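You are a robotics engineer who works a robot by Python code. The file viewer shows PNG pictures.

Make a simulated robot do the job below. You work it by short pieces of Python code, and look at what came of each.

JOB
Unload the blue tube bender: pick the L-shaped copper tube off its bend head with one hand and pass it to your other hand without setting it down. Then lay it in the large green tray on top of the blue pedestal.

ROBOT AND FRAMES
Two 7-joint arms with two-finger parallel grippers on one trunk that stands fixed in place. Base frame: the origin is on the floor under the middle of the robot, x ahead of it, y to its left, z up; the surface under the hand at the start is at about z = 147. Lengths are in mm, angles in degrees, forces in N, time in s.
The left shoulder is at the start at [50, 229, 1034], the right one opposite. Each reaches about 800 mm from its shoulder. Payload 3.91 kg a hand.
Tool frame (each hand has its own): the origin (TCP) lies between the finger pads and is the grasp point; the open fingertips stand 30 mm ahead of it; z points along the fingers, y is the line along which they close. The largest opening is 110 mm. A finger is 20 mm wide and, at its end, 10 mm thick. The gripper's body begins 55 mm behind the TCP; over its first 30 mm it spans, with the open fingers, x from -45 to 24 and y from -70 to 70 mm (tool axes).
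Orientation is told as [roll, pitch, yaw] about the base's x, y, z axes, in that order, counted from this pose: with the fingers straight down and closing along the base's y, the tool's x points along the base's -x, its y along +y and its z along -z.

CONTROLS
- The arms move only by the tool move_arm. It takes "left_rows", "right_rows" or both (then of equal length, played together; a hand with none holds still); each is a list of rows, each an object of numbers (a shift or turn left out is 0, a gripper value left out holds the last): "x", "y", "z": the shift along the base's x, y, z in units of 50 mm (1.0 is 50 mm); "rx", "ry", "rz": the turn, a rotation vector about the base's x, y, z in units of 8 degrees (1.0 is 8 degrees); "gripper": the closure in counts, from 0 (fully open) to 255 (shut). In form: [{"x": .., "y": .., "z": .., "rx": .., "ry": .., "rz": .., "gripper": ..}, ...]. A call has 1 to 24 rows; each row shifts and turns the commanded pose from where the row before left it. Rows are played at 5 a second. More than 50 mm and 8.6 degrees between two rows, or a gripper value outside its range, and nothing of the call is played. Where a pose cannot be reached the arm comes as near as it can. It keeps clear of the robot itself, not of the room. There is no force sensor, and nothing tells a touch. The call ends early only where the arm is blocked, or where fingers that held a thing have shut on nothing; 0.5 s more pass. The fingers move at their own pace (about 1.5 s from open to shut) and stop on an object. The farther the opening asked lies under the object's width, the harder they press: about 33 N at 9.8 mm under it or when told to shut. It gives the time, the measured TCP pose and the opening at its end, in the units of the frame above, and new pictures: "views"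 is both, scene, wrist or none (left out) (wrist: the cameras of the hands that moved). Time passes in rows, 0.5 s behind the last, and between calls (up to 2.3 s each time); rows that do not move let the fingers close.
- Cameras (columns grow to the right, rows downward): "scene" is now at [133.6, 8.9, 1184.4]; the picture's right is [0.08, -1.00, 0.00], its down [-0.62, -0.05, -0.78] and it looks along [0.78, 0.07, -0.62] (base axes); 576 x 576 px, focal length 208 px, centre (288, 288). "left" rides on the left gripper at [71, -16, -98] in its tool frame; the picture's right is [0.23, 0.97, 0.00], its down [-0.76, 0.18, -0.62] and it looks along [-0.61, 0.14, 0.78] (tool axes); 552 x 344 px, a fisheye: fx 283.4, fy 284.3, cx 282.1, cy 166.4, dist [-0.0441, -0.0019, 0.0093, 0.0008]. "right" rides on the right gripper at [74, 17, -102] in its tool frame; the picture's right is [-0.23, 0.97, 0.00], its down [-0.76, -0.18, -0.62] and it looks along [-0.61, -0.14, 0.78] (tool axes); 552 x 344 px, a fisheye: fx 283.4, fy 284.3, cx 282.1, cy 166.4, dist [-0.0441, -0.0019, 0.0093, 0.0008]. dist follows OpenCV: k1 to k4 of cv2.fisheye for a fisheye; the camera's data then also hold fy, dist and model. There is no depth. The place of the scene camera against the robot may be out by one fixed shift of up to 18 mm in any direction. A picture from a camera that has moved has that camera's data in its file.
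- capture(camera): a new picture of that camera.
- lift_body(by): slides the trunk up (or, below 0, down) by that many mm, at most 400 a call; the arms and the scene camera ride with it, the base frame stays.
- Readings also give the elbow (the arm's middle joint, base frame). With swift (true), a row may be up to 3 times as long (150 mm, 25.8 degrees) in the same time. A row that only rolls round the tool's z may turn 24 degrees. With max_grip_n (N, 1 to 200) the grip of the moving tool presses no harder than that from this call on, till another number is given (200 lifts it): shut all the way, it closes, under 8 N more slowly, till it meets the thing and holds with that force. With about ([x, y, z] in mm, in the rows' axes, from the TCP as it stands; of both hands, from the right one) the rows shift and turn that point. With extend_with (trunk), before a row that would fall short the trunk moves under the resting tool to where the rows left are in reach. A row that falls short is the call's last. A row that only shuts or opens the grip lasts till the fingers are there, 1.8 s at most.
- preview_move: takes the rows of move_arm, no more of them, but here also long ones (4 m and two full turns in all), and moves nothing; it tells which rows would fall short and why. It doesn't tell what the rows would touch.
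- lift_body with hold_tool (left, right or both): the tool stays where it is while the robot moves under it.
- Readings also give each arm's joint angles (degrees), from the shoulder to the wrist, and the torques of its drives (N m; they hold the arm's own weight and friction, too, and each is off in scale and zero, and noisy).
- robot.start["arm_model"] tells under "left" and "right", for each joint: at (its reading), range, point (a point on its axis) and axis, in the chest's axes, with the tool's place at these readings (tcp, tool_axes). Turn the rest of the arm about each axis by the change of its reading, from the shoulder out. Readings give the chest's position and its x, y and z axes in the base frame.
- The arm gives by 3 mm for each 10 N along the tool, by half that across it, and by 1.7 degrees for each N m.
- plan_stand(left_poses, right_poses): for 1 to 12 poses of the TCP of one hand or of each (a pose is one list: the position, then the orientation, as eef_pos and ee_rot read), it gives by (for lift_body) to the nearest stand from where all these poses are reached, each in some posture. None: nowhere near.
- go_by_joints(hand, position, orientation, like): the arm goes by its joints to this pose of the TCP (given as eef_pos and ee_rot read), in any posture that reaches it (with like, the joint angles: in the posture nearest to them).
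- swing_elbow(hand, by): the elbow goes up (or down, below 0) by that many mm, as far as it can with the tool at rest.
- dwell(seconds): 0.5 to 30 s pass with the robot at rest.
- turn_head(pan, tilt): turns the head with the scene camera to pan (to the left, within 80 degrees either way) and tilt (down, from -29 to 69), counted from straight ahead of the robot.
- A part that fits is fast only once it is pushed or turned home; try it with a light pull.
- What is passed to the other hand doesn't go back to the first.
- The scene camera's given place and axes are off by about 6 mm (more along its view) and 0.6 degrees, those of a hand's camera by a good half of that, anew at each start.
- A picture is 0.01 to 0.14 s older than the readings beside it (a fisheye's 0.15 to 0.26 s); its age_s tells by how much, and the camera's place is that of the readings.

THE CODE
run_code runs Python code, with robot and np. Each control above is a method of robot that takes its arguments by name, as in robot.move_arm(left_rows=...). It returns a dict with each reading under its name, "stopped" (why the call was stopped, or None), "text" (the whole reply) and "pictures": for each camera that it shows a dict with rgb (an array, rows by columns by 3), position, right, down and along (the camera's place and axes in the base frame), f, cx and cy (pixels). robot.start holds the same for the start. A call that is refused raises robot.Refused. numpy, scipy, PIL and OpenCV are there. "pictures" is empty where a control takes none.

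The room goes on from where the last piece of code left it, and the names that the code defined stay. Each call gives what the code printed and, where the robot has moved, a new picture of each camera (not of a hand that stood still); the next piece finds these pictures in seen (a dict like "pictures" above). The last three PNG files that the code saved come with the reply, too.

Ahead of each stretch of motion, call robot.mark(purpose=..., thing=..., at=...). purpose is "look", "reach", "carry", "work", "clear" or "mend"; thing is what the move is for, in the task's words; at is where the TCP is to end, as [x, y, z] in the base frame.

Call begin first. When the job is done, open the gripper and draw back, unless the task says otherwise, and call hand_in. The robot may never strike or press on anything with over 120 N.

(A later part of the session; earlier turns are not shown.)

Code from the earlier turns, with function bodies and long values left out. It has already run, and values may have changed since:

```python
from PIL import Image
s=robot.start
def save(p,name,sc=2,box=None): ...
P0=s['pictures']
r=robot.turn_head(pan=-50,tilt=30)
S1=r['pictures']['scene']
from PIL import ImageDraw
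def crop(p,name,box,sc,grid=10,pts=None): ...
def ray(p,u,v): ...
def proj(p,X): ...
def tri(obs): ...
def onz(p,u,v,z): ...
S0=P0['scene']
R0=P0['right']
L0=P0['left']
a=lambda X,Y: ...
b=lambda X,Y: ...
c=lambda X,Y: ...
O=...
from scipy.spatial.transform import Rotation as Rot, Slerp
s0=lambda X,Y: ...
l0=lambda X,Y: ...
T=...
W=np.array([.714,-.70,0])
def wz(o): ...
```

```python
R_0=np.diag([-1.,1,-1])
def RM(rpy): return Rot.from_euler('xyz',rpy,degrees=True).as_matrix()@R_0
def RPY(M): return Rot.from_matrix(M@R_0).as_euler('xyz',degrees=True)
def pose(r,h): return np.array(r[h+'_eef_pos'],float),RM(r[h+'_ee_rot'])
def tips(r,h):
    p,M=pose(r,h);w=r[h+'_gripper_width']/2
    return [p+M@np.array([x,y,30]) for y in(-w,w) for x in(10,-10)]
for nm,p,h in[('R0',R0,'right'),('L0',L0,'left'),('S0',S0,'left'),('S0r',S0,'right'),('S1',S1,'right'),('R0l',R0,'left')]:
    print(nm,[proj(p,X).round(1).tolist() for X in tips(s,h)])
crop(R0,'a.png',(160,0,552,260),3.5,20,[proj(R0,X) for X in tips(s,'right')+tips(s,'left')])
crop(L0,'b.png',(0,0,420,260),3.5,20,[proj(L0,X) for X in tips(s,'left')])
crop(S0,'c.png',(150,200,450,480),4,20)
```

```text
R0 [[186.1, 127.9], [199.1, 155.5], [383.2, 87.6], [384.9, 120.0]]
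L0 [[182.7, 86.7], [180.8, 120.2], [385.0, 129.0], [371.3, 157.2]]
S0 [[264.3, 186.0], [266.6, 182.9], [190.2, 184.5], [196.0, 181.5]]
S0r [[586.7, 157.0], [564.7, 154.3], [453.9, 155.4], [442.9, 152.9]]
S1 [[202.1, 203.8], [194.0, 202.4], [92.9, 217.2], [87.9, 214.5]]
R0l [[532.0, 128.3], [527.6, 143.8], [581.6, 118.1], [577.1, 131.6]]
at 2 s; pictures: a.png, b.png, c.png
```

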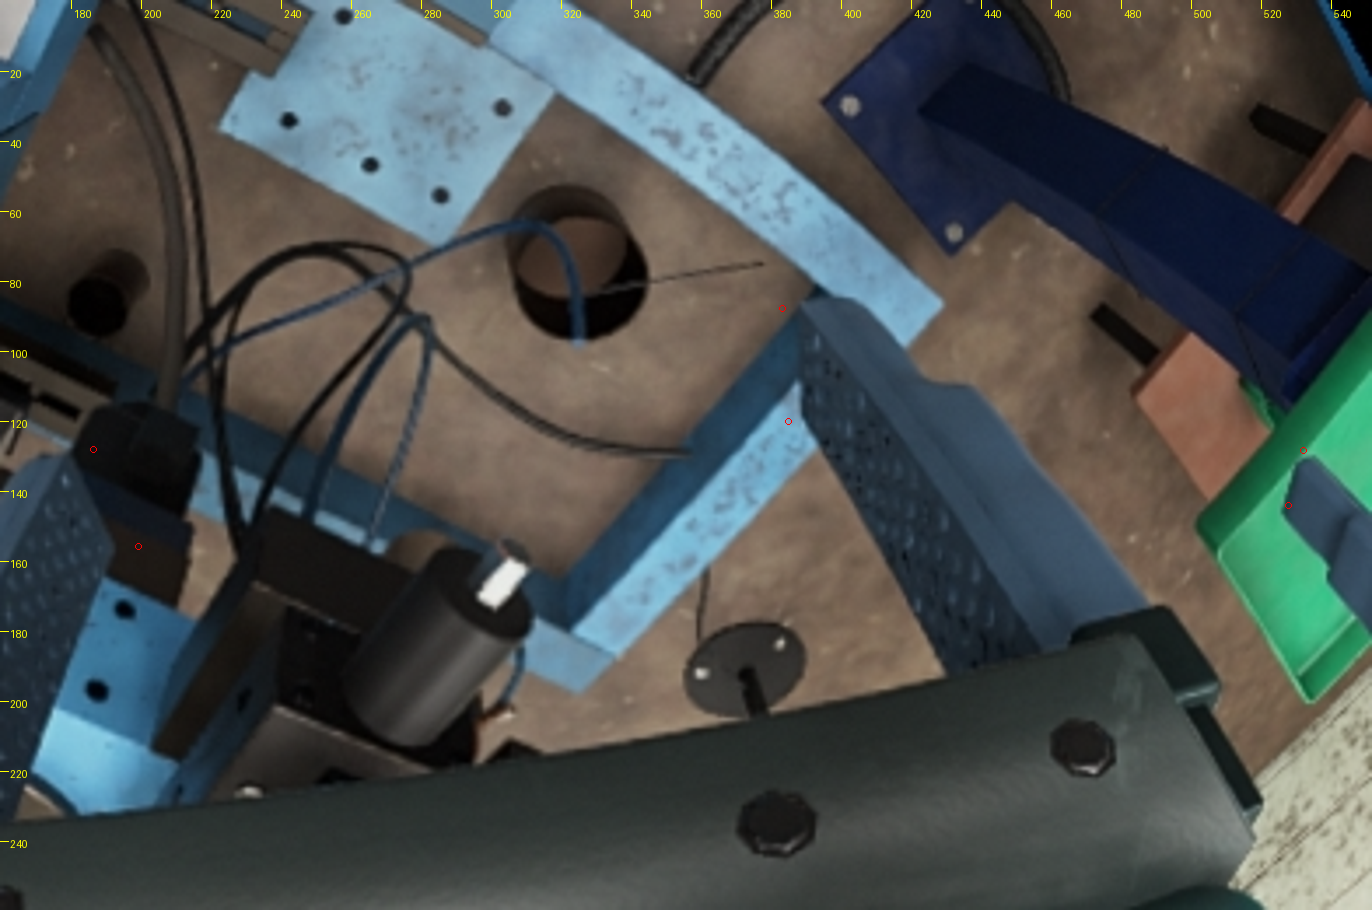

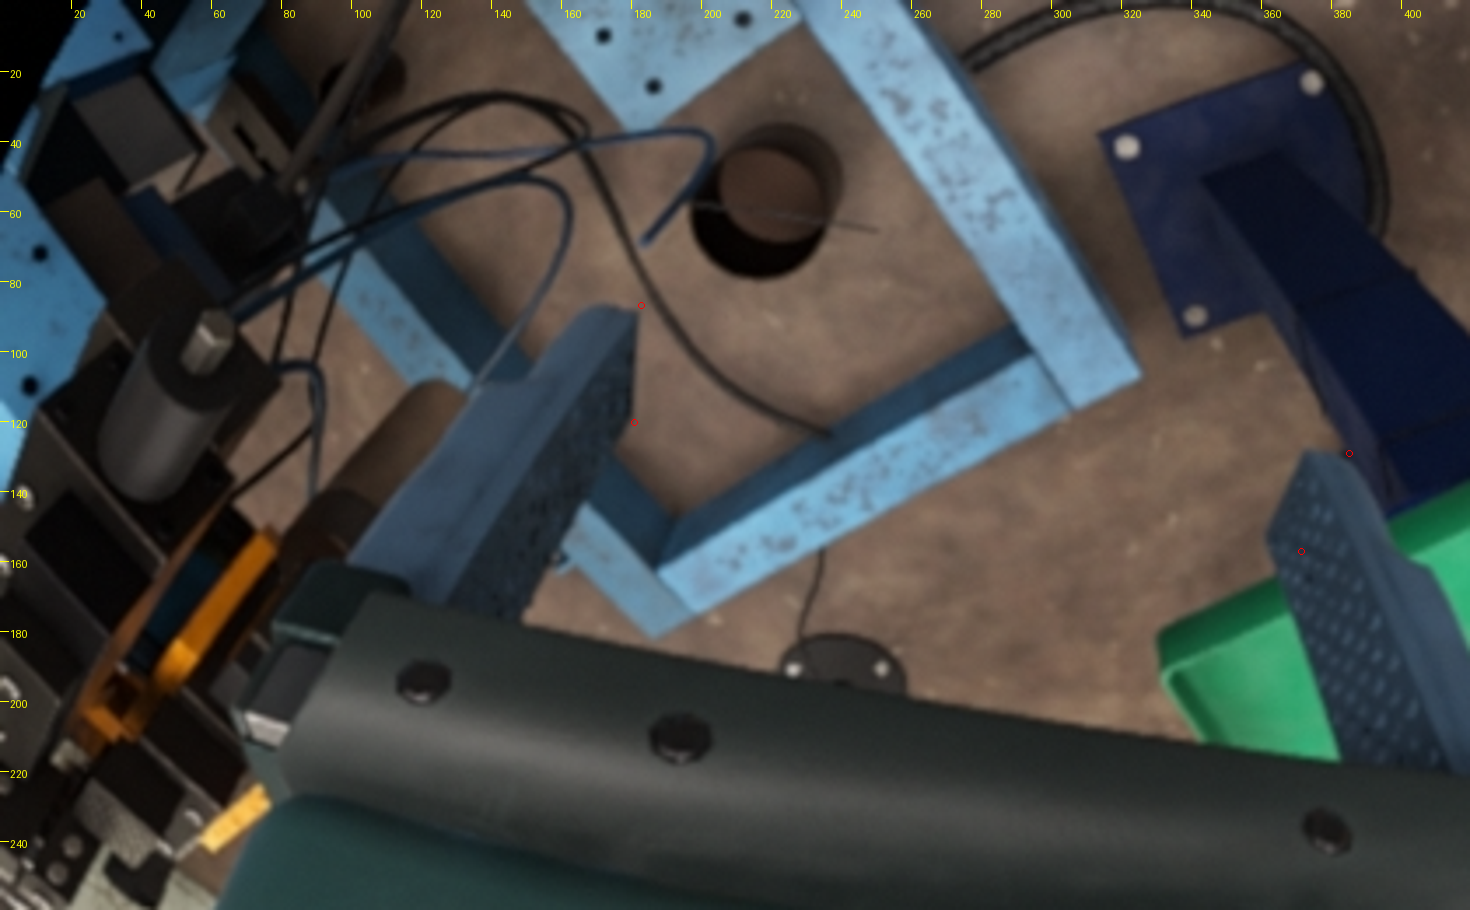

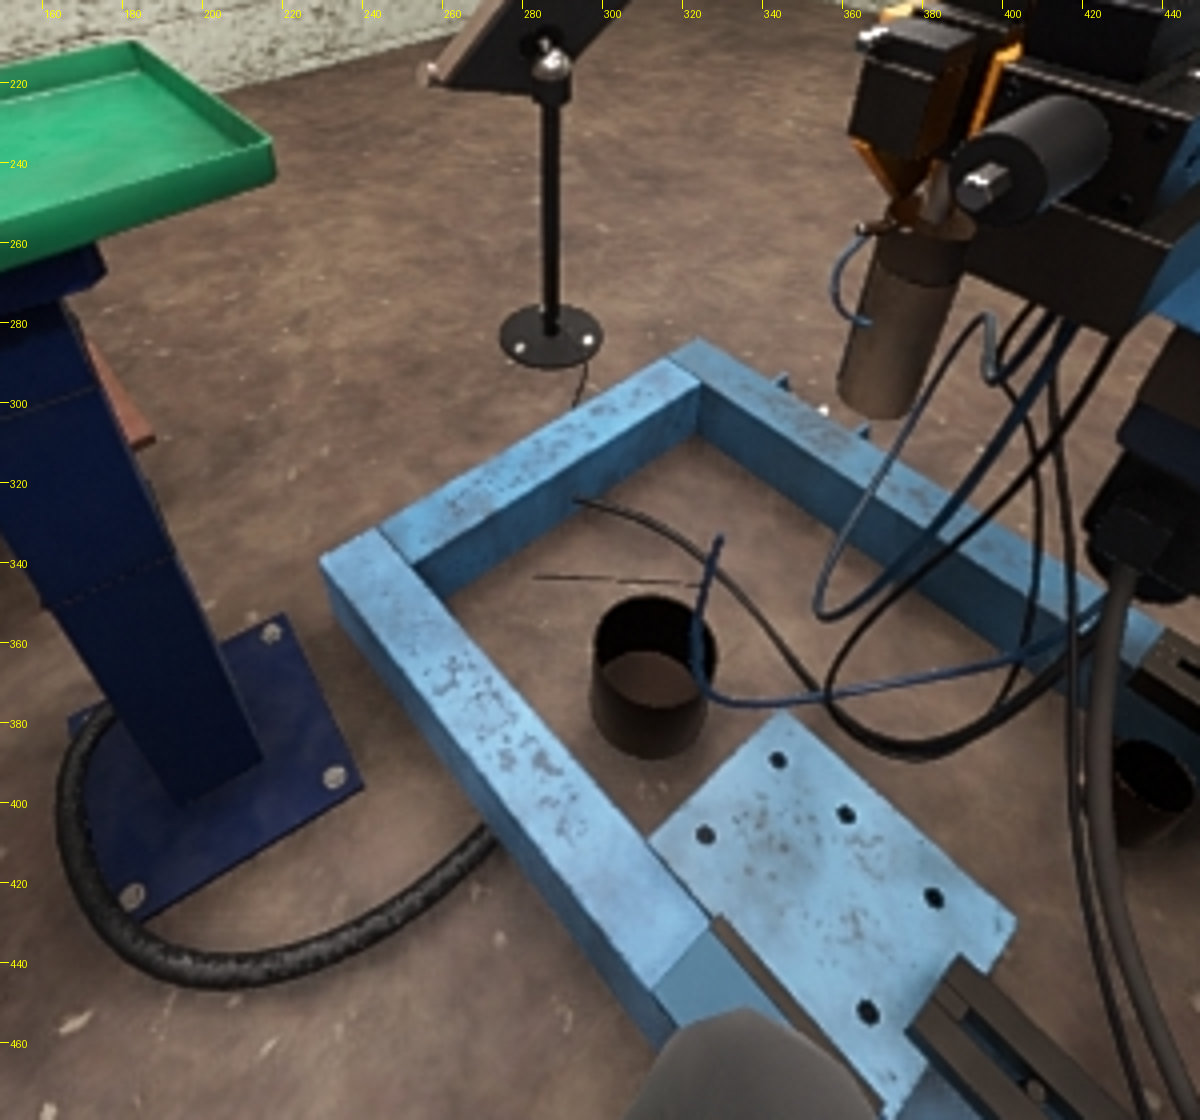

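```python
from scipy.optimize import least_squares
S0['cam']='s';S1['cam']='s';R0['cam']='r';L0['cam']='l'
def pix(p,x0,y0,sc): return lambda X,Y:(p,X/sc+x0-.5,Y/sc+y0-.5)
r1=pix(R0,160,0,3.5);l1=pix(L0,0,0,3.5);s1=pix(S0,150,200,4);s2=pix(S1,0,0,2);s3=pix(S0,130,0,6);s4=pix(S1,0,0,5);s5=pix(S0,400,120,6);r2=pix(R0,0,0,2.5);r3=pix(R0,0,170,6)
OB=dict(O);OB.update(T)
OB['h1']=OB['h1']+[l1(30,386)];OB['h4']=OB['h4']+[]
OB['t_nr']=OB['t_nr']+[r1(1218,556)]
OB['t_fr']=[s0(918,101),r1(1310,701)]
OB.update({'p1':[s1(778,760),r1(441,195),l1(654,87),s2(428.5,882.5)],'p2':[s1(846,814),r1(370,165),l1(603,36),s2(471,873)],'p3':[s1(934,897),r1(289,120),s2(521,868.5)],
'p4':[s1(705,834),r1(503,108),l1(743,20),s2(413.5,960.5)],'p5':[s1(868,1011),r1(344,17),s2(524.5,947.5)],
'b1':[s1(334,776),r1(850,105),l1(1127,147)],'b2':[s1(271,632),r1(954,232),l1(1196,316)],'b3':[s1(132,895),l1(1312,82)],
'c1':[s1(320,561),r1(944,302),l1(1142,375)],'c2':[s1(699,338),r1(579,693),l1(655,638)],
'd1':[s1(520,347),r1(780,644),l1(882,668),s2(125,796.5)],'d2':[s1(588,340),r1(702,673),l1(793,670),s2(187,754.5)],
'ls1':[s3(224,425),l1(1325,832)],'ls3':[s3(616,420),l1(681,738)],'ls4':[s3(734,419),l1(424,681)],
'rs1':[s4(192,198),r1(1083,748)],'rs2':[s4(398,258),r1(777,823)],'rs3':[s4(770,364),r2(397,652)],'rs4':[s4(888,396),r2(257,652)],
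'k1':[s5(346,242),s4(861,1017)],'k2':[s5(322,296),s4(870,1054)],'k3':[s5(201,230),s4(759,1018)],'oil':[a(916,55),r3(321,930)]})
OB['ls2']=[s3(336,424),l1(1325,832)];OB['ls1']=[s3(224,425),l0(613,857)]
OB['h1']=O['h1']
tl=tips(s,'left');tr=tips(s,'right')
KN=[(tr[0],c(955,55)),(tr[1],c(1036,215)),(tr[2],r1(803,300)),(tr[3],r1(802,412)),
(tl[0],l1(638,311)),(tl[1],l1(631,420)),(tl[2],l1(1306,451)),(tl[3],l1(1266,540)),
(tl[0],s3(836,1021)),(tl[3],s3(393,997)),(tr[1],s4(963,935)),(tr[2],s4(420,978)),(tl[1],r1(1284,511))]
def corr(p,x):
    i={'s':0,'r':6,'l':12}[p['cam']]
    A=np.array([p['right'],p['down'],p['along']]).T
    q=dict(p);q['position']=np.array(p['position'])+A@x[i:i+3]+(x[18:21] if i==0 else 0)
    B=A@Rot.from_rotvec(np.radians(x[i+3:i+6])).as_matrix()
    q['right'],q['down'],q['along']=B.T;return q
SIG=np.array([4,4,7,.6,.6,.6]+[2.5,2.5,4,.4,.4,.4]*2+[10,10,10])
def BA(OB,KN,ks=3.,verbose=True,extra=None):
    keys=list(OB);x0=np.concatenate([np.zeros(21)]+[tri(OB[k])[0] for k in keys])
    def res(x):
        cache={}
        def C(p):
            if id(p) not in cache: cache[id(p)]=corr(p,x)
            return cache[id(p)]
        out=[x[:21]/SIG]
        for j,k in enumerate(keys):
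            for p,u,v in OB[k]: out.append((proj(C(p),x[21+3*j:24+3*j])-[u,v])/.6)
        for X,(p,u,v) in KN: out.append((proj(C(p),X)-[u,v])/(ks if p['cam']!='s' else 1))
        if extra: out.append(extra({k:x[21+3*j:24+3*j] for j,k in enumerate(keys)}))
        return np.concatenate(out)
    f=least_squares(res,x0,loss='soft_l1',x_scale='jac');x=f.x
    PT={k:x[21+3*j:24+3*j] for j,k in enumerate(keys)}
    if verbose:
        print(x[:21].round(2))
        for k in keys: print(k,PT[k].round(1),[round(float(np.linalg.norm(proj(corr(p,x),PT[k])-[u,v])),1) for p,u,v in OB[k]])
        print([(proj(corr(p,x),X)-[u,v]).round(1).tolist() for X,(p,u,v) in KN])
    return x[:21],PT
XC,PT=BA(OB,KN)
```

```text
[ -1.06   0.45   7.69  -0.46   0.24  -0.08   0.28  -0.69   8.91   0.06
   0.32  -0.19   2.72   2.19 -11.29  -0.05   0.28  -0.02  -3.47   5.69
 -12.76]
h1 [ 655.2 -442.3  885.2] [0.1, 0.3, 0.3]
h2 [ 600.1 -499.7  884.9] [0.0, 0.0]
h3 [ 542.1 -554.2  885.9] [0.1, 0.1, 0.1]
h4 [ 654.7 -442.2  810.7] [0.1, 0.2, 0.3]
h5 [ 598.2 -497.9  811.3] [0.1, 0.1]
h6 [ 541.4 -553.2  811.9] [0.0, 0.0, 0.0]
h7 [ 482.3 -585.6  930.2] [0.0, 0.0]
short_end [ 531.7 -586.   919.1] [0.2, 0.2]
long_end [ 712.4 -681.4  918. ] [0.1, 0.0]
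st_near [ 397.4 -591.4  967.4] [0.2, 0.2]
st_far [ 669.9 -846.1  966.5] [0.0, 0.0]
blk_nl [ 497.5 -573.4  958.9] [0.1, 0.1]
blk_nr [ 412.4 -661.3  957.9] [0.6, 0.4]
blk_fl [ 677.6 -752.6  959.4] [0.2, 0.1]
t_nl [388.  574.7 904.9] [0.1, 0.1]
t_fl [597.2 787.7 900. ] [0.3, 0.9]
t_nr [696.3 272.2 901.3] [0.3, 0.2, 0.6]
t_fl_floor [595.3 785.5 871.6] [0.1, 0.2]
t_fr [898.6 477.6 901.3] [0.2, 0.2]
p1 [ 628.4 -218.2  154.7] [0.1, 0.3, 0.2, 0.2]
p2 [ 572.8 -289.2  154. ] [0.1, 0.3, 0.1, 0.2]
p3 [ 493.9 -365.6  157.5] [0.1, 0.1, 0.2]
p4 [ 537.5 -126.1  153.7] [0.1, 0.2, 0.1, 0.1]
p5 [ 389.5 -275.5  152.7] [0.3, 0.2, 0.2]
b1 [622.4 348.2  16.9] [0.4, 0.3, 0.2]
b2 [824.4 505.9  22.5] [0.4, 0.2, 0.1]
b3 [462.1 550.1  23.4] [0.3, 0.3]
c1 [878.5 427.2 139.3] [0.1, 0.1, 0.1]
c2 [1482.3 -171.6  132.6] [0.3, 0.2, 0.3]
d1 [1560.4  203.1   24. ] [0.2, 0.3, 0.3, 0.1]
d2 [1598.    53.6   25. ] [0.4, 0.1, 0.3, 0.2]
ls1 [ 439.5  170.  1206.8] [0.1, 0.0]
ls3 [ 439.4   99.5 1206.9] [0.1, 0.0]
ls4 [ 439.5   79.  1206.8] [0.2, 0.1]
rs1 [ 354.4 -131.7 1254.2] [0.1, 0.0]
rs2 [ 354.5 -152.2 1254. ] [0.0, 0.0]
rs3 [ 354.4 -202.1 1254. ] [0.2, 0.0]
rs4 [ 354.4 -222.6 1254. ] [0.2, 0.0]
k1 [ 813.6 -379.3 1085.4] [0.2, 0.3]
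k2 [ 810.8 -377.7 1064.6] [0.3, 0.4]
k3 [ 859.5 -338.2 1084.2] [0.0, 0.0]
oil [ 2023.8 -2870.    928.3] [0.0, 0.0]
ls2 [ 439.6  149.3 1206.8] [0.3, 0.1]
[[0.2, -1.7], [0.5, 0.8], [-1.5, -0.3], [0.2, 2.1], [2.1, -0.0], [2.2, -0.1], [0.0, -1.0], [-0.9, 0.2], [-1.3, 0.3], [0.5, 0.3], [-0.7, -0.6], [0.6, -0.5], [5.2, -0.5]]
at 2 s; pictures: none, as the robot has not moved
```

```python
SIG=np.array([5,5,12,.6,.6,.6]+[3,3,8,.4,.4,.4]*2+[10,10,10])
XC,PT=BA(OB,KN,verbose=False);print(XC.round(1),{k:PT[k].round(1) for k in['short_end','long_end','h1','h3','t_nr','b1','c1']})
cz=lambda o,z:onz(corr(o[0],XC),o[1],o[2],z)
U=PT['h1']-PT['h3'];U[2]=0;U/=np.linalg.norm(U);W=np.array([U[1],-U[0],0]);print(U,W)
uw=lambda X:np.array([X@U,X@W,X[2]]).round(1)
zt=PT['short_end'][2]
print('tube')
for o in [a(725,617),a(650,618),a(600,613),a(585,590),a(584,540),a(582,482),b(940,322),b(915,410),b(892,480),b(940,540),b(1030,570),c(492,327),c(560,362),c(610,395),c(629,435)]: X=cz(o,zt);print(X,uw(X))
print('disc')
for o in [a(553,512),a(530,540),a(470,560),a(380,572),a(214,525),a(390,463),b(884,335),b(840,365),b(740,372),b(600,355),b(258,215)]: X=cz(o,zt+5);print(X,uw(X))
print('edge',[uw(cz(o,zt-4)) for o in [a(300,662),a(740,648),a(700,481),c(460,260),c(660,358)]])
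print('blk',uw(PT['blk_nl']),uw(PT['blk_fl']),uw(PT['st_near']),uw(PT['st_far']),uw(PT['h1']))
def wz(o):
    p,d=ray(corr(o[0],XC),o[1],o[2]);return np.array([p@W,p[2]]),np.arctan2(d[2],d@W)
A=[wz(o) for o in [a(600,102),a(600,242),r3(480,510),r3(430,655)]]
t1=np.tan((A[0][1]+A[1][1])/2);t2=np.tan((A[2][1]+A[3][1])/2);p1=A[0][0];p2=A[2][0]
w=(p2[1]-p1[1]+t1*p1[0]-t2*p2[0])/(t1-t2);print('bar',w,p1[1]+t1*(w-p1[0]),(w-p1[0])*np.sin((A[0][1]-A[1][1])/2))
ct=lambda obs:tri([(corr(o[0],XC),o[1],o[2]) for o in obs])
X=ct([s1(975,192),l1(212,322)]);print('cyl',X,uw(X[0]))
```

```text
[ -1.2   1.6   8.5  -0.5   0.2  -0.1   0.3  -0.7   9.    0.1   0.3  -0.2
   2.8   2.2 -11.3  -0.    0.3  -0.   -3.4   5.6 -11.3] {'short_end': array([ 531.5, -585.6,  919.3]), 'long_end': array([ 711.9, -680.8,  918.3]), 'h1': array([ 654.9, -442.1,  885.4]), 'h3': array([ 541.9, -553.9,  886.1]), 't_nr': array([696.3, 272.3, 901.2]), 'b1': array([622.2, 348. ,  17.1]), 'c1': array([878.3, 427. , 139.4])}
[0.71083327 0.70336055 0.        ] [ 0.70336055 -0.71083327  0.        ]
tube
[ 531.2 -584.2  919.3] [-33.3 788.9 919.3]
[ 554.6 -562.9  919.3] [ -1.7 790.2 919.3]
[ 574.6 -553.3  919.3] [ 19.3 797.5 919.3]
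[ 598.5 -568.4  919.3] [ 25.6 825.  919.3]
[ 644.8 -614.6  919.3] [ 26.1 890.4 919.3]
[ 708.7 -677.7  919.3] [ 27.1 980.2 919.3]
[ 709.9 -678.2  919.3] [ 27.6 981.4 919.3]
[ 643.5 -613.   919.3] [ 26.3 888.4 919.3]
[ 598.2 -567.6  919.3] [ 26.  824.2 919.3]
[ 565.3 -551.6  919.3] [ 13.9 789.7 919.3]
[ 551.6 -561.9  919.3] [ -3.1 787.4 919.3]
[ 531.4 -586.   919.3] [-34.4 790.3 919.3]
[ 551.3 -565.7  919.3] [ -6.  789.9 919.3]
[ 568.7 -553.5  919.3] [ 14.9 793.4 919.3]
[ 586.7 -557.1  919.3] [ 25.2 808.7 919.3]
disc
[ 674.4 -623.6  924.3] [ 40.8 917.6 924.3]
[ 653.6 -588.4  924.3] [ 50.7 878.  924.3]
[ 654.7 -552.4  924.3] [ 76.8 853.2 924.3]
[ 673.4 -516.4  924.3] [115.5 840.7 924.3]
[ 782.7 -506.2  924.3] [200.3 910.3 924.3]
[ 796.9 -624.3  924.3] [ 127.4 1004.3  924.3]
[ 686.4 -636.9  924.3] [ 39.9 935.5 924.3]
[ 662.6 -603.7  924.3] [ 46.4 895.2 924.3]
[ 654.7 -568.1  924.3] [ 65.8 864.3 924.3]
[ 663.  -533.2  924.3] [ 96.3 845.3 924.3]
[ 771.4 -494.6  924.3] [200.5 894.2 924.3]
edge [array([140.4, 763.9, 915.3]), array([-37.7, 764.6, 915.3]), array([-34.8, 990.1, 915.3]), array([-52.4, 771.7, 915.3]), array([ 28.7, 768.6, 915.3])]
blk [-49.5 757.2 959.1] [ -47.4 1011.   959.6] [-133.3  699.6  967.6] [-118.7 1072.1  966.6] [154.6 774.9 885.4]
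bar 929.8155020334216 1075.2322672939256 28.501045868504768
cyl (array([ 557. , -177.9,  953.2]), [0.0, 0.0]) [270.8 518.2 953.2]
at 2 s; pictures: none, as the robot has not moved
```

```python
from scipy.interpolate import PchipInterpolator
Z=np.array([0,0,1.])
def fromuw(u,w,z): return U*u+W*w+Z*z
YAW=np.degrees(np.arctan2(W[1],W[0]))
def g_of(w): return float(np.clip(255*(1-w/110),0,255))
def mkrows(P,M,g=None):
    rows=[]
    for i in range(1,len(P)):
        d=(P[i]-P[i-1])/50;rv=np.degrees(Rot.from_matrix(M[i]@M[i-1].T).as_rotvec())/8
        row=dict(zip(['x','y','z','rx','ry','rz'],map(float,np.r_[d,rv])))
        if g is not None and g[i-1] is not None: row['gripper']=g[i-1]
        rows.append(row)
    return rows
def ease(n,a=.25):
    t=(np.arange(n)+.5)/n;v=np.minimum(1,np.minimum(t,1-t)/a);return np.r_[0,np.cumsum(v)/v.sum()]
def path(wps,n,ts=None,a=.25):
    wps=np.array(wps,float)
    if ts is None:
        d=np.diff(wps,axis=0);L=np.maximum(np.linalg.norm(d[:,:3],axis=1)/50,np.linalg.norm(d[:,3:],axis=1)/8);ts=np.r_[0,np.cumsum(L)]/L.sum()
    Q=PchipInterpolator(ts,wps)(ease(n,a))
    return [q[:3] for q in Q],[RM(q[3:]) for q in Q]
def mx(rows): return max(np.linalg.norm([r['x'],r['y'],r['z']])*50 for r in rows),max(np.linalg.norm([r['rx'],r['ry'],r['rz']])*8 for r in rows)
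def cur(r,h): return np.r_[r[h+'_eef_pos'],r[h+'_ee_rot']]
def pv(h,wps):
    rows=mkrows([np.array(w[:3],float) for w in wps],[RM(w[3:]) for w in wps]);return robot.preview_move(**{h+'_rows':rows})['text']
MG=RM([0,-20,YAW])
G=fromuw(26.3,832,916)-MG@[10,0,30]
PRE=G-MG[:,2]*65
print(YAW,G,PRE)
print(pv('right',[cur(r,'right'),[*PRE,0,-20,YAW],[*G,0,-20,YAW],[*(G+Z*60-W*30),0,-20,YAW],[*(G+Z*100-W*150),0,-20,YAW],[390,-280,1070,0,-20,20],[380,-60,1050,0,-20,90]]))
print(pv('left',[cur(r,'left'),[380,120,1110,0,-20,-90],[380,45,1050,0,-20,-90],[450,280,1030,0,-20,-40],[610,520,960,0,-20,10],[610,520,905,0,-20,10]]))
for nm,o in {'k_a':[s5(245,498),s2(351,483)],'k_b':[s5(62,468),s2(287,484)],'k_c':[s5(310,398),s2(350,452)],'k_d':[s5(148,372),s2(298,451)]}.items():
    X=ct(o);print(nm,X,uw(X[0]))
```

```text
-45.302752711367056 [ 603.28341745 -572.30096438  947.61098006] [ 587.64679144 -556.49821015 1008.69100041]
right hand would fall short: row 6 (row 6: joint 6, 7 at its end (1 is at the shoulder); short by 49.0 mm and 16.0 degrees; another posture of the arm reaches the last pose; with extend_with the robot looks for a place from which the rows are in reach)
every row is in reach
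k_a (array([ 679.4, -305.9, 1012.2]), [2.0, 2.0]) [ 267.8  695.3 1012.2]
k_b (array([ 696.7, -238.9, 1020.4]), [1.3, 1.3]) [ 327.2  659.8 1020.4]
k_c (array([ 692. , -320.5, 1047.4]), [1.1, 1.1]) [ 266.5  714.5 1047.4]
k_d (array([ 717.9, -268.9, 1052.1]), [0.9, 0.9]) [ 321.2  696.1 1052.1]
at 2 s; pictures: scene
```

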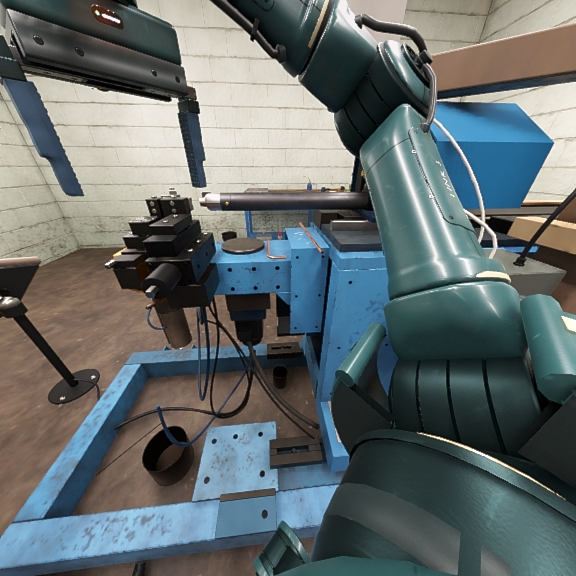

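```python
AM=s['arm_model']
def FK(h,q):
    m=AM[h];R=np.eye(3);t=np.zeros(3);pts=[]
    for i in range(7):
        p=np.array(m['point'][i]);pts.append(R@p+t)
        Ri=Rot.from_rotvec(np.array(m['axis'][i])*np.radians(q[i]-m['at'][i])).as_matrix()
        t=t+R@(p-Ri@p);R=R@Ri
    ch=np.array([.3,.3,1034.])
    return R@np.array(m['tcp'])+t+ch,R@np.array(m['tool_axes']).T,np.array(pts)+ch
def IK(h,p,M,q0):
    rg=np.array(AM[h]['range']);q0=np.clip(q0,rg[:,0]+.01,rg[:,1]-.01)
    def f(q):
        a_,b_,_=FK(h,q);return np.r_[a_-p,np.degrees(Rot.from_matrix(b_@M.T).as_rotvec())*3,(q-q0)*.01]
    o=least_squares(f,q0,bounds=(rg[:,0],rg[:,1]));return o.x,np.linalg.norm(o.fun[:6])
def hand_poses(c_,yaw,roll,tl=20):
    F=Rot.from_euler('xyz',[roll,0,yaw],degrees=True).as_matrix()
    Mr=F@RM([0,-20,0]);Ml=F@RM([0,-tl,180])
    pr=c_+F@[-45,0,0]-Mr@[10,0,27];pl=c_+F@[45,0,0]-Ml@[10,0,27]
    return pr,Mr,pl,Ml
for c_ in([380,0,1020],[400,60,1020],[430,0,1030]):
  for yaw,roll in[(60,0),(70,0),(70,25),(80,25),(90,30),(90,45),(80,45)]:
    pr,Mr,pl,Ml=hand_poses(np.array(c_,float),yaw,-roll)
    if Mr[0,2]<Rot.from_euler('z',yaw,degrees=True).apply(RM([0,-20,0])[:,2])[0]-1e-6: pr,Mr,pl,Ml=hand_poses(np.array(c_,float),yaw,roll)
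    qr,er=IK('right',pr,Mr,np.array(r['right_joint angles']));ql,el=IK('left',pl,Ml,np.array(r['left_joint angles']))
    print(c_,yaw,roll,qr.round(),round(er),ql.round(),round(el),RPY(Mr).round(),RPY(Ml).round())
```

```text
[380, 0, 1020] 60 0 [ 123.   34.  -87.  115.  -64.   79. -156.] 0 [  99.   24.  -65.   92.  115. -103.  -42.] 0 [  0. -20.  60.] [   0.  -20. -120.]
[380, 0, 1020] 70 0 [ 120.   35.  -86.  113.  -63.   80. -169.] 0 [ 100.   27.  -66.   97.  115. -100.  -32.] 0 [  0. -20.  70.] [   0.  -20. -110.]
[380, 0, 1020] 70 25 [ 129.   32.  -89.  126.  -81.   79. -157.] 0 [103.  39. -69. 118. 101. -81. -30.] 0 [-26. -18.  79.] [  26.  -18. -119.]
[380, 0, 1020] 80 25 [ 126.   36.  -88.  126.  -81.   76. -170.] 0 [107.  39. -72. 122.  98. -81. -17.] 0 [-26. -18.  89.] [  26.  -18. -109.]
[380, 0, 1020] 90 30 [ 120.   37.  -83.  130.  -90.   77. -172.] 17 [112.  38. -75. 128.  91. -81.  -1.] 0 [-32. -17. 100.] [  32.  -17. -100.]
[380, 0, 1020] 90 45 [ 129.   39.  -93.  138. -101.   69. -170.] 0 [117.  39. -81. 138.  76. -79.   8.] 0 [-47. -14. 104.] [  47.  -14. -104.]
[380, 0, 1020] 80 45 [ 132.   32.  -93.  138. -101.   77. -157.] 0 [113.  44. -80. 137.  78. -71.  -7.] 0 [-47. -14.  94.] [  47.  -14. -114.]
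[400, 60, 1020] 60 0 [ 122.   23.  -88.  105.  -66.   77. -155.] 0 [  98.   32.  -65.   91.  116. -107.  -50.] 0 [  0. -20.  60.] [   0.  -20. -120.]
[400, 60, 1020] 70 0 [ 119.   24.  -87.  103.  -65.   78. -168.] 0 [  99.   35.  -66.   96.  116. -103.  -40.] 0 [  0. -20.  70.] [   0.  -20. -110.]
[400, 60, 1020] 70 25 [ 129.   20.  -91.  115.  -83.   77. -156.] 0 [102.  49. -69. 117. 105. -82. -41.] 0 [-26. -18.  79.] [  26.  -18. -119.]
[400, 60, 1020] 80 25 [ 126.   23.  -90.  116.  -83.   74. -168.] 0 [106.  50. -72. 121. 102. -81. -28.] 0 [-26. -18.  89.] [  26.  -18. -109.]
[400, 60, 1020] 90 30 [ 124.   26.  -90.  121.  -90.   70. -172.] 11 [111.  50. -75. 128.  94. -80. -13.] 0 [-32. -17. 100.] [  32.  -17. -100.]
[400, 60, 1020] 90 45 [ 129.   26.  -95.  128. -104.   68. -166.] 0 [115.  53. -82. 139.  78. -74.  -6.] 0 [-47. -14. 104.] [  47.  -14. -104.]
[400, 60, 1020] 80 45 [ 132.   20.  -95.  127. -102.   75. -154.] 0 [111.  58. -80. 137.  83. -66. -22.] 0 [-47. -14.  94.] [  47.  -14. -114.]
[430, 0, 1030] 60 0 [ 121.   32.  -89.  104.  -65.   80. -165.] 0 [ 101.   20.  -68.   78.  114. -106.  -52.] 0 [  0. -20.  60.] [   0.  -20. -120.]
[430, 0, 1030] 70 0 [ 103.   29.  -67.  101.  -75.   95. -172.] 0 [ 102.   23.  -69.   84.  113. -102.  -41.] 0 [  0. -20.  70.] [   0.  -20. -110.]
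[430, 0, 1030] 70 25 [ 128.   31.  -93.  117.  -83.   78. -166.] 0 [103.  36. -71. 107. 101. -81. -39.] 0 [-26. -18.  79.] [  26.  -18. -119.]
[430, 0, 1030] 80 25 [ 113.   33.  -78.  118.  -90.   86. -172.] 13 [107.  37. -74. 111.  98. -81. -25.] 0 [-26. -18.  89.] [  26.  -18. -109.]
[430, 0, 1030] 90 30 [ 137.   35. -106.  125.  -90.   59. -172.] 34 [112.  37. -78. 118.  91. -79. -10.] 0 [-32. -17. 100.] [  32.  -17. -100.]
[430, 0, 1030] 90 45 [ 166.   22. -136.  130.  -90.   28. -172.] 2 [116.  39. -85. 129.  75. -74.  -1.] 0 [-47. -14. 104.] [  47.  -14. -104.]
[430, 0, 1030] 80 45 [ 131.   33.  -97.  129. -102.   72. -165.] 0 [112.  43. -82. 127.  79. -67. -16.] 0 [-47. -14.  94.] [  47.  -14. -114.]
at 2 s; pictures: none, as the robot has not moved
```

```python
P,M=path([cur(r,'right'),[*(PRE-MG[:,2]*55-W*45),0,-18,YAW+5],[*PRE,0,-20,YAW]],15)
rows=mkrows(P,M,[g_of(36)]*15);print(mx(rows));t=robot.preview_move(right_rows=rows)['text'];print(t)
if 'every row' in t:
    robot.mark(purpose="reach",thing="L-shaped copper tube",at=G.round().tolist())
    r=robot.move_arm(right_rows=rows,views='none');print(r['text'])
    rA=r
```

```text
(np.float64(44.419234493936926), np.float64(5.373555019614593))
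every row is in reach
time_s: 5.0
left_eef_pos: [463.0, 125.1, 1143.5]
left_ee_rot: [0.0, 0.0, 0.0]
left_gripper_width: 110.0
left_joint angles: [123.9, 23.1, -86.3, 70.6, 115.8, -115.2, 54.5]
left_joint torques: [13.88, -1.06, 4.36, -2.8, 0.12, -0.13, 0.07]
left_elbow: [290.9, 331.5, 1195.1]
right_eef_pos: [588.3, -557.2, 1009.6]
right_ee_rot: [-0.1, -19.7, -45.3]
right_gripper_width: 35.3
right_joint angles: [118.0, 45.6, -120.2, 38.5, -81.9, 83.0, -145.6]
right_joint torques: [14.89, -5.41, 3.22, -1.22, -0.25, -0.32, 0.0]
right_elbow: [258.2, -439.6, 1131.8]
right joints allow a turn about the tool's z of: [320.0, -20.0]
trunk travel left (down, up): [-254.0, 249.0]
chest position: [-1.2, 0.3, 1033.9]
chest axes: [[1.0, 0.0, -0.0001], [0.0, 1.0, 0.0], [0.0001, 0.0, 1.0]]
head pan, tilt: [-50.0, 30.0]
at 5 s; pictures: scene, right
```

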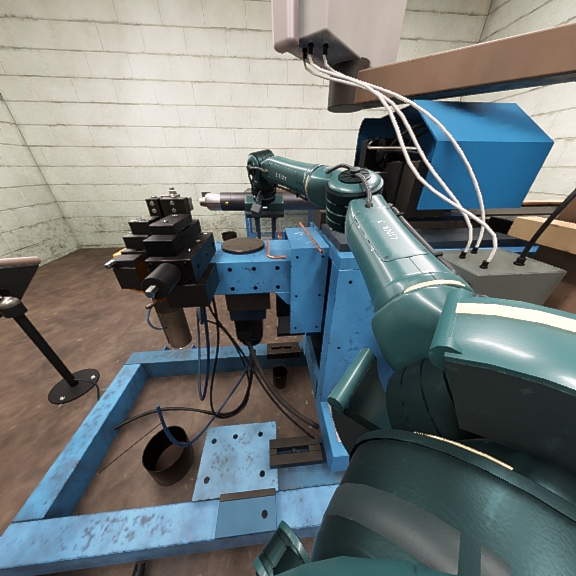

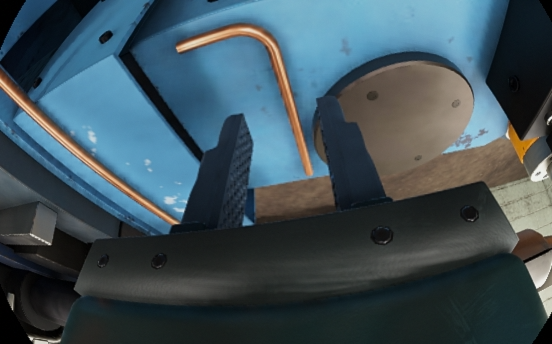

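```python
R1=seen['right'];R1['cam']='r';S2=seen['scene'];S2['cam']='s'
print({k:v for k,v in R1.items() if k!='rgb'})
q=corr(R1,XC)
pts=[proj(q,X) for X in [PT['short_end'],PT['long_end'],PT['blk_nl'],PT['blk_fl'],PT['h7'],PT['h3'],fromuw(26.3,835,919),fromuw(26.3,900,919)]+tips(r,'right')]
crop(R1,'a.png',(80,0,360,200),5,10,pts)
crop(R1,'b.png',(290,30,500,200),5,10,pts)
crop(S2,'c.png',(215,180,315,280),10,10,[proj(corr(S2,XC),X) for X in tips(r,'right')])
```

```text
{'position': array([ 527.4, -472.8, 1080.5]), 'right': array([0.8426, 0.5331, 0.0763]), 'down': array([ 0.2311, -0.4858,  0.8429]), 'along': array([ 0.4865, -0.6926, -0.5325]), 'f': 283.4, 'cx': 282.1, 'cy': 166.4, 'fy': 284.3, 'dist': array([-0.0441, -0.0019,  0.0093,  0.0008]), 'model': 'fisheye', 'age_s': 0.17, 'cam': 'r'}
at 5 s; pictures: a.png, b.png, c.png
```

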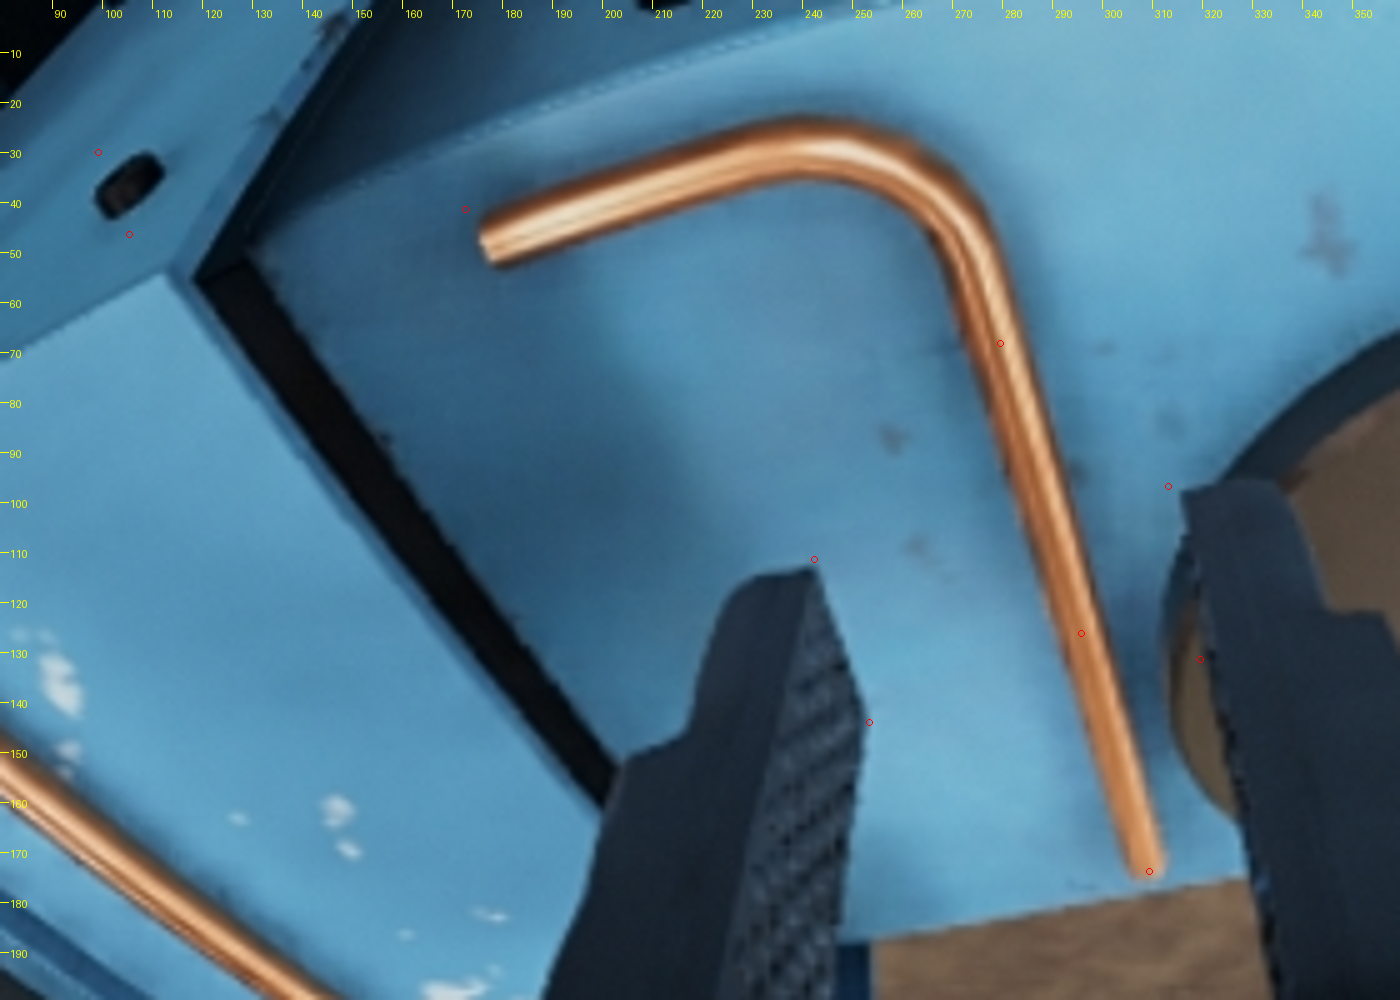

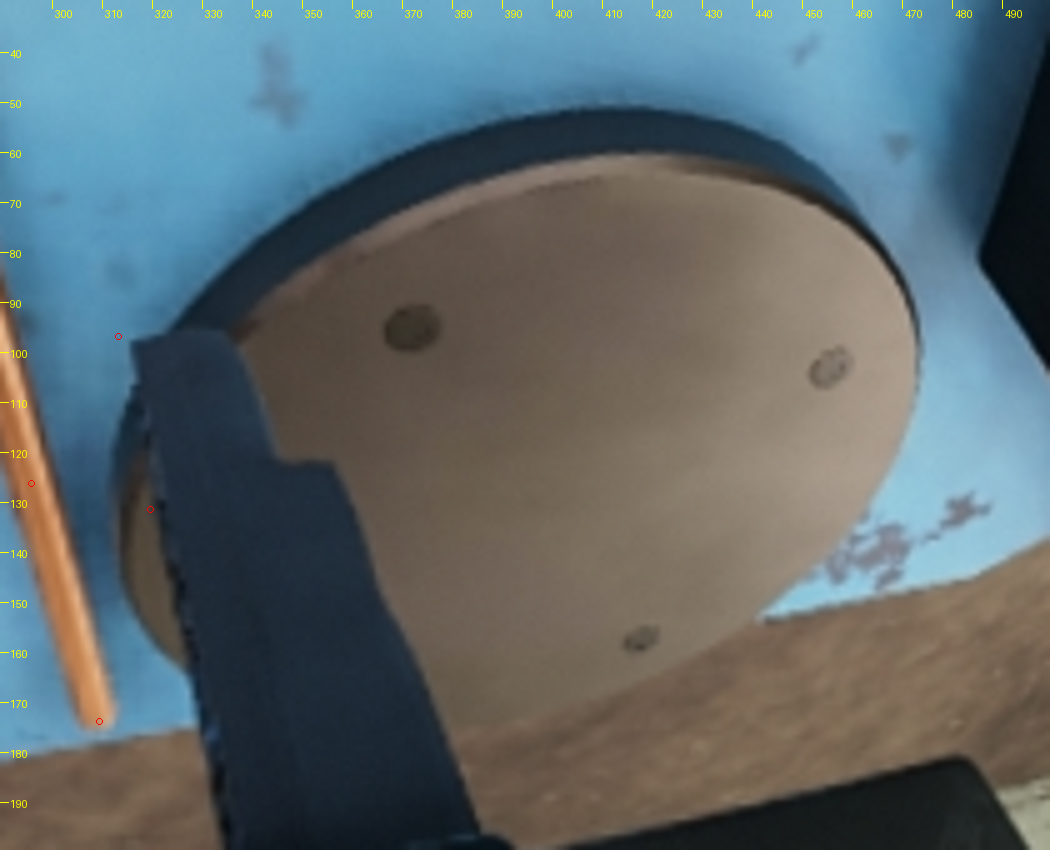

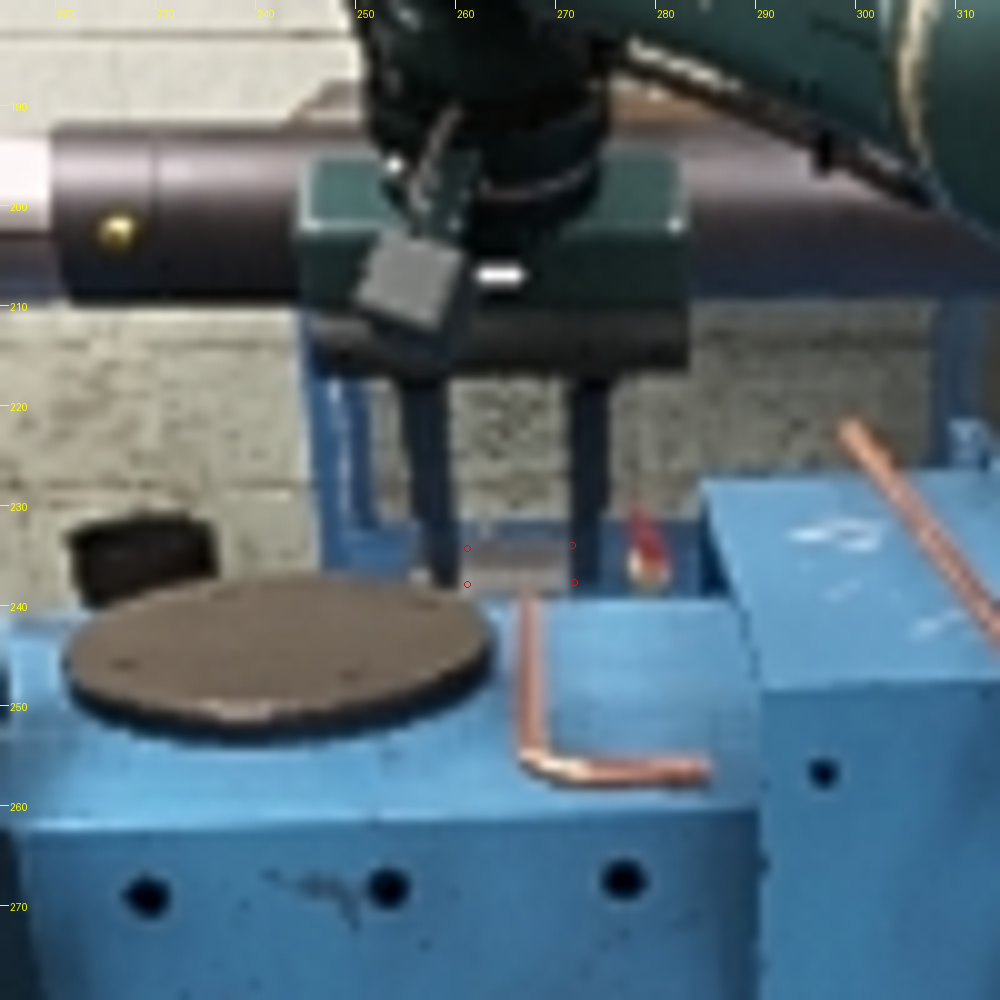

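```python
ra=pix(R1,80,0,5);rb=pix(R1,290,30,5);sc_=pix(S2,215,180,10)
OB2={k:list(v) for k,v in OB.items()}
OB2['short_end']+=[ra(487,245),sc_(708,772)];OB2['long_end']+=[ra(1146,864)];OB2['h7']+=[ra(129,186),sc_(824,773)]
OB2['blk_nl']+=[ra(163,274)]
OB2['ds1']=[rb(412,329),b(639,331),sc_(352,675)];OB2['ds2']=[rb(830,367),b(343,232),sc_(124,664)];OB2['ds3']=[rb(641,639),b(488,195)]
OB2['h1']+=[sc_(146,897)];OB2['h2']+=[sc_(388,889)];OB2['h3']+=[sc_(624,879)]
tr1=tips(r,'right')
KN2=KN+[(tr1[0],ra(815,567)),(tr1[1],ra(866,720)),(tr1[2],ra(1180,491)),(tr1[0],sc_(571,590)),(tr1[2],sc_(459,590))]
def lev(P_): return np.array([P_['short_end'][2]-P_['long_end'][2],P_['ds1'][2]-P_['ds2'][2],P_['ds1'][2]-P_['ds3'][2],P_['h1'][2]-P_['h3'][2],P_['blk_nl'][2]-P_['blk_fl'][2],P_['st_near'][2]-P_['st_far'][2]])/.7
XC,PT=BA(OB2,KN2,extra=lev,verbose=False);print(XC.round(1))
for k in['short_end','long_end','h7','blk_nl','blk_fl','ds1','ds2','ds3','h1','h3','t_nl','t_nr','t_fl','t_fr','t_fl_floor']:
    print(k,PT[k].round(1),uw(PT[k]),[round(float(np.linalg.norm(proj(corr(p,XC),PT[k])-[u,v])),1) for p,u,v in OB2[k]])
print([(proj(corr(p,XC),X)-[u,v]).round(1).tolist() for X,(p,u,v) in KN2])
zt=PT['short_end'][2]
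for e1,e2 in[(ra(962,340),ra(1022,330)),(ra(1010,490),ra(1064,478)),(ra(1070,690),ra(1118,680)),(ra(1122,850),ra(1163,842)),(ra(622,165),ra(636,222))]:
    A_,B_=cz(e1,zt),cz(e2,zt);print(uw((A_+B_)/2),np.linalg.norm(A_-B_).round(1))
print([uw(cz(o,zt-4)) for o in [rb(250,245),rb(400,150),rb(600,105),rb(130,400)]])
```

```text
[  0.1   1.3   8.7  -0.4   0.2  -0.    0.   -0.9   8.1  -0.1   0.3  -0.3
   2.9   1.8 -11.5  -0.2   0.3  -0.   -4.4   7.1 -11.8]
short_end [ 535.6 -592.4  916.2] [-36.  797.8 916.2] [0.3, 0.3, 0.1, 0.4]
long_end [ 712.2 -682.5  916.4] [ 26.2 986.1 916.4] [0.3, 0.5, 0.2]
h7 [ 485.6 -591.9  927. ] [-71.1 762.3 927. ] [0.1, 0.2, 0.1, 0.1]
blk_nl [ 500.7 -579.5  956.4] [-51.7 764.  956.4] [0.1, 0.2, 0.0]
blk_fl [ 684.5 -762.6  956.4] [ -49.9 1023.5  956.4] [0.2, 0.1]
ds1 [ 677.3 -555.8  925.8] [ 90.5 871.4 925.8] [0.1, 0.4, 0.5]
ds2 [ 754.2 -513.1  925.7] [175.2 895.3 925.7] [0.1, 0.1, 0.1]
ds3 [ 796.2 -590.2  925.9] [150.8 979.5 925.9] [0.2, 0.4]
h1 [ 658.9 -445.5  883.1] [155.  780.1 883.1] [0.1, 0.1, 0.3, 0.1]
h3 [ 545.4 -559.2  883.2] [ -5.6 781.1 883.2] [0.1, 0.1, 0.1, 0.1]
t_nl [388.2 575.7 904.8] [ 680.9 -136.2  904.8] [0.1, 0.1]
t_nr [697.8 273.3 900.9] [688.3 296.5 900.9] [0.3, 0.2, 0.5]
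t_fl [598.  789.4 900.2] [ 980.3 -140.5  900.2] [0.3, 1.0]
t_fr [899.2 478.2 901.8] [975.5 292.6 901.8] [0.2, 0.3]
t_fl_floor [596.  787.1 871.8] [ 977.3 -140.3  871.8] [0.1, 0.3]
[[1.2, -2.0], [1.5, 0.4], [-1.3, -0.1], [0.2, 2.1], [1.7, -0.0], [1.9, -0.3], [-0.5, -1.1], [-1.4, 0.0], [-1.1, 0.3], [0.8, 0.4], [-1.1, -0.6], [0.5, -0.6], [5.0, -0.5], [0.8, -1.6], [1.5, 0.2], [-1.8, -0.9], [0.0, -0.7], [0.5, -0.5]]
[ 24.8 835.4 916.2] 8.6
[ 25.1 866.  916.2] 8.7
[ 25.3 918.9 916.2] 9.1
[ 26.5 978.2 916.2] 9.2
[-14.7 797.5 916.2] 9.3
[array([ 68. , 861.1, 912.2]), array([ 92.2, 846.4, 912.2]), array([125.2, 841.9, 912.2]), array([ 45.2, 891.5, 912.2])]
at 5 s; pictures: none, as the robot has not moved
```

```python
YG=YAW+.5;MG=RM([0,-20,YG])
G=fromuw(25.0,838,913.3)-MG@[10,0,30];print(G)
P,M=path([cur(r,'right'),[*G,0,-20,YG]],6,a=.45)
rows=mkrows(P,M,[g_of(28)]*6);print(mx(rows));t=robot.preview_move(right_rows=rows)['text'];print(t)
def brief(r,hs=('left','right')):
    print(r['time_s'],r['stopped'])
    for h in hs: print(h,r[h+'_eef_pos'],r[h+'_ee_rot'],r[h+'_gripper_width'],r[h+'_joint angles'],r[h+'_joint torques'])
if 'every row' in t:
    robot.mark(purpose="reach",thing="L-shaped copper tube",at=G.round().tolist())
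    r=robot.move_arm(right_rows=rows,views='both');brief(r)
    R2=r['pictures']['right'];R2['cam']='r';S3=r['pictures']['scene'];S3['cam']='s'
    crop(R2,'a.png',(80,30,400,230),4,10,[proj(corr(R2,XC),X) for X in [PT['short_end'],PT['long_end'],PT['ds1'],fromuw(25,838,916.2)]+tips(r,'right')])
    crop(S3,'c.png',(235,210,305,280),12,10)
    print([uw(X) for X in tips(r,'right')])
```

```text
[ 606.57416315 -577.48565725  944.91098006]
(np.float64(19.504119203343734), np.float64(0.17147953214670666))
every row is in reach
6.6 None
left [462.8, 125.2, 1143.5] [0.0, 0.0, 0.0] 110.0 [123.9, 23.1, -86.3, 70.6, 115.8, -115.2, 54.5] [13.83, -0.62, 4.24, -2.62, 0.1, -0.13, 0.08]
right [605.2, -575.4, 943.2] [-0.1, -20.1, -44.7] 27.6 [108.4, 44.3, -118.4, 31.9, -80.4, 75.7, -149.4] [15.28, -3.23, 2.72, -1.29, -0.18, -0.34, 0.0]
[array([ 11.6, 835.7, 911.6]), array([ 11.8, 854.5, 918.5]), array([ 39.2, 835.5, 911.6]), array([ 39.4, 854.3, 918.4])]
at 7 s; pictures: scene, right, a.png, c.png
```

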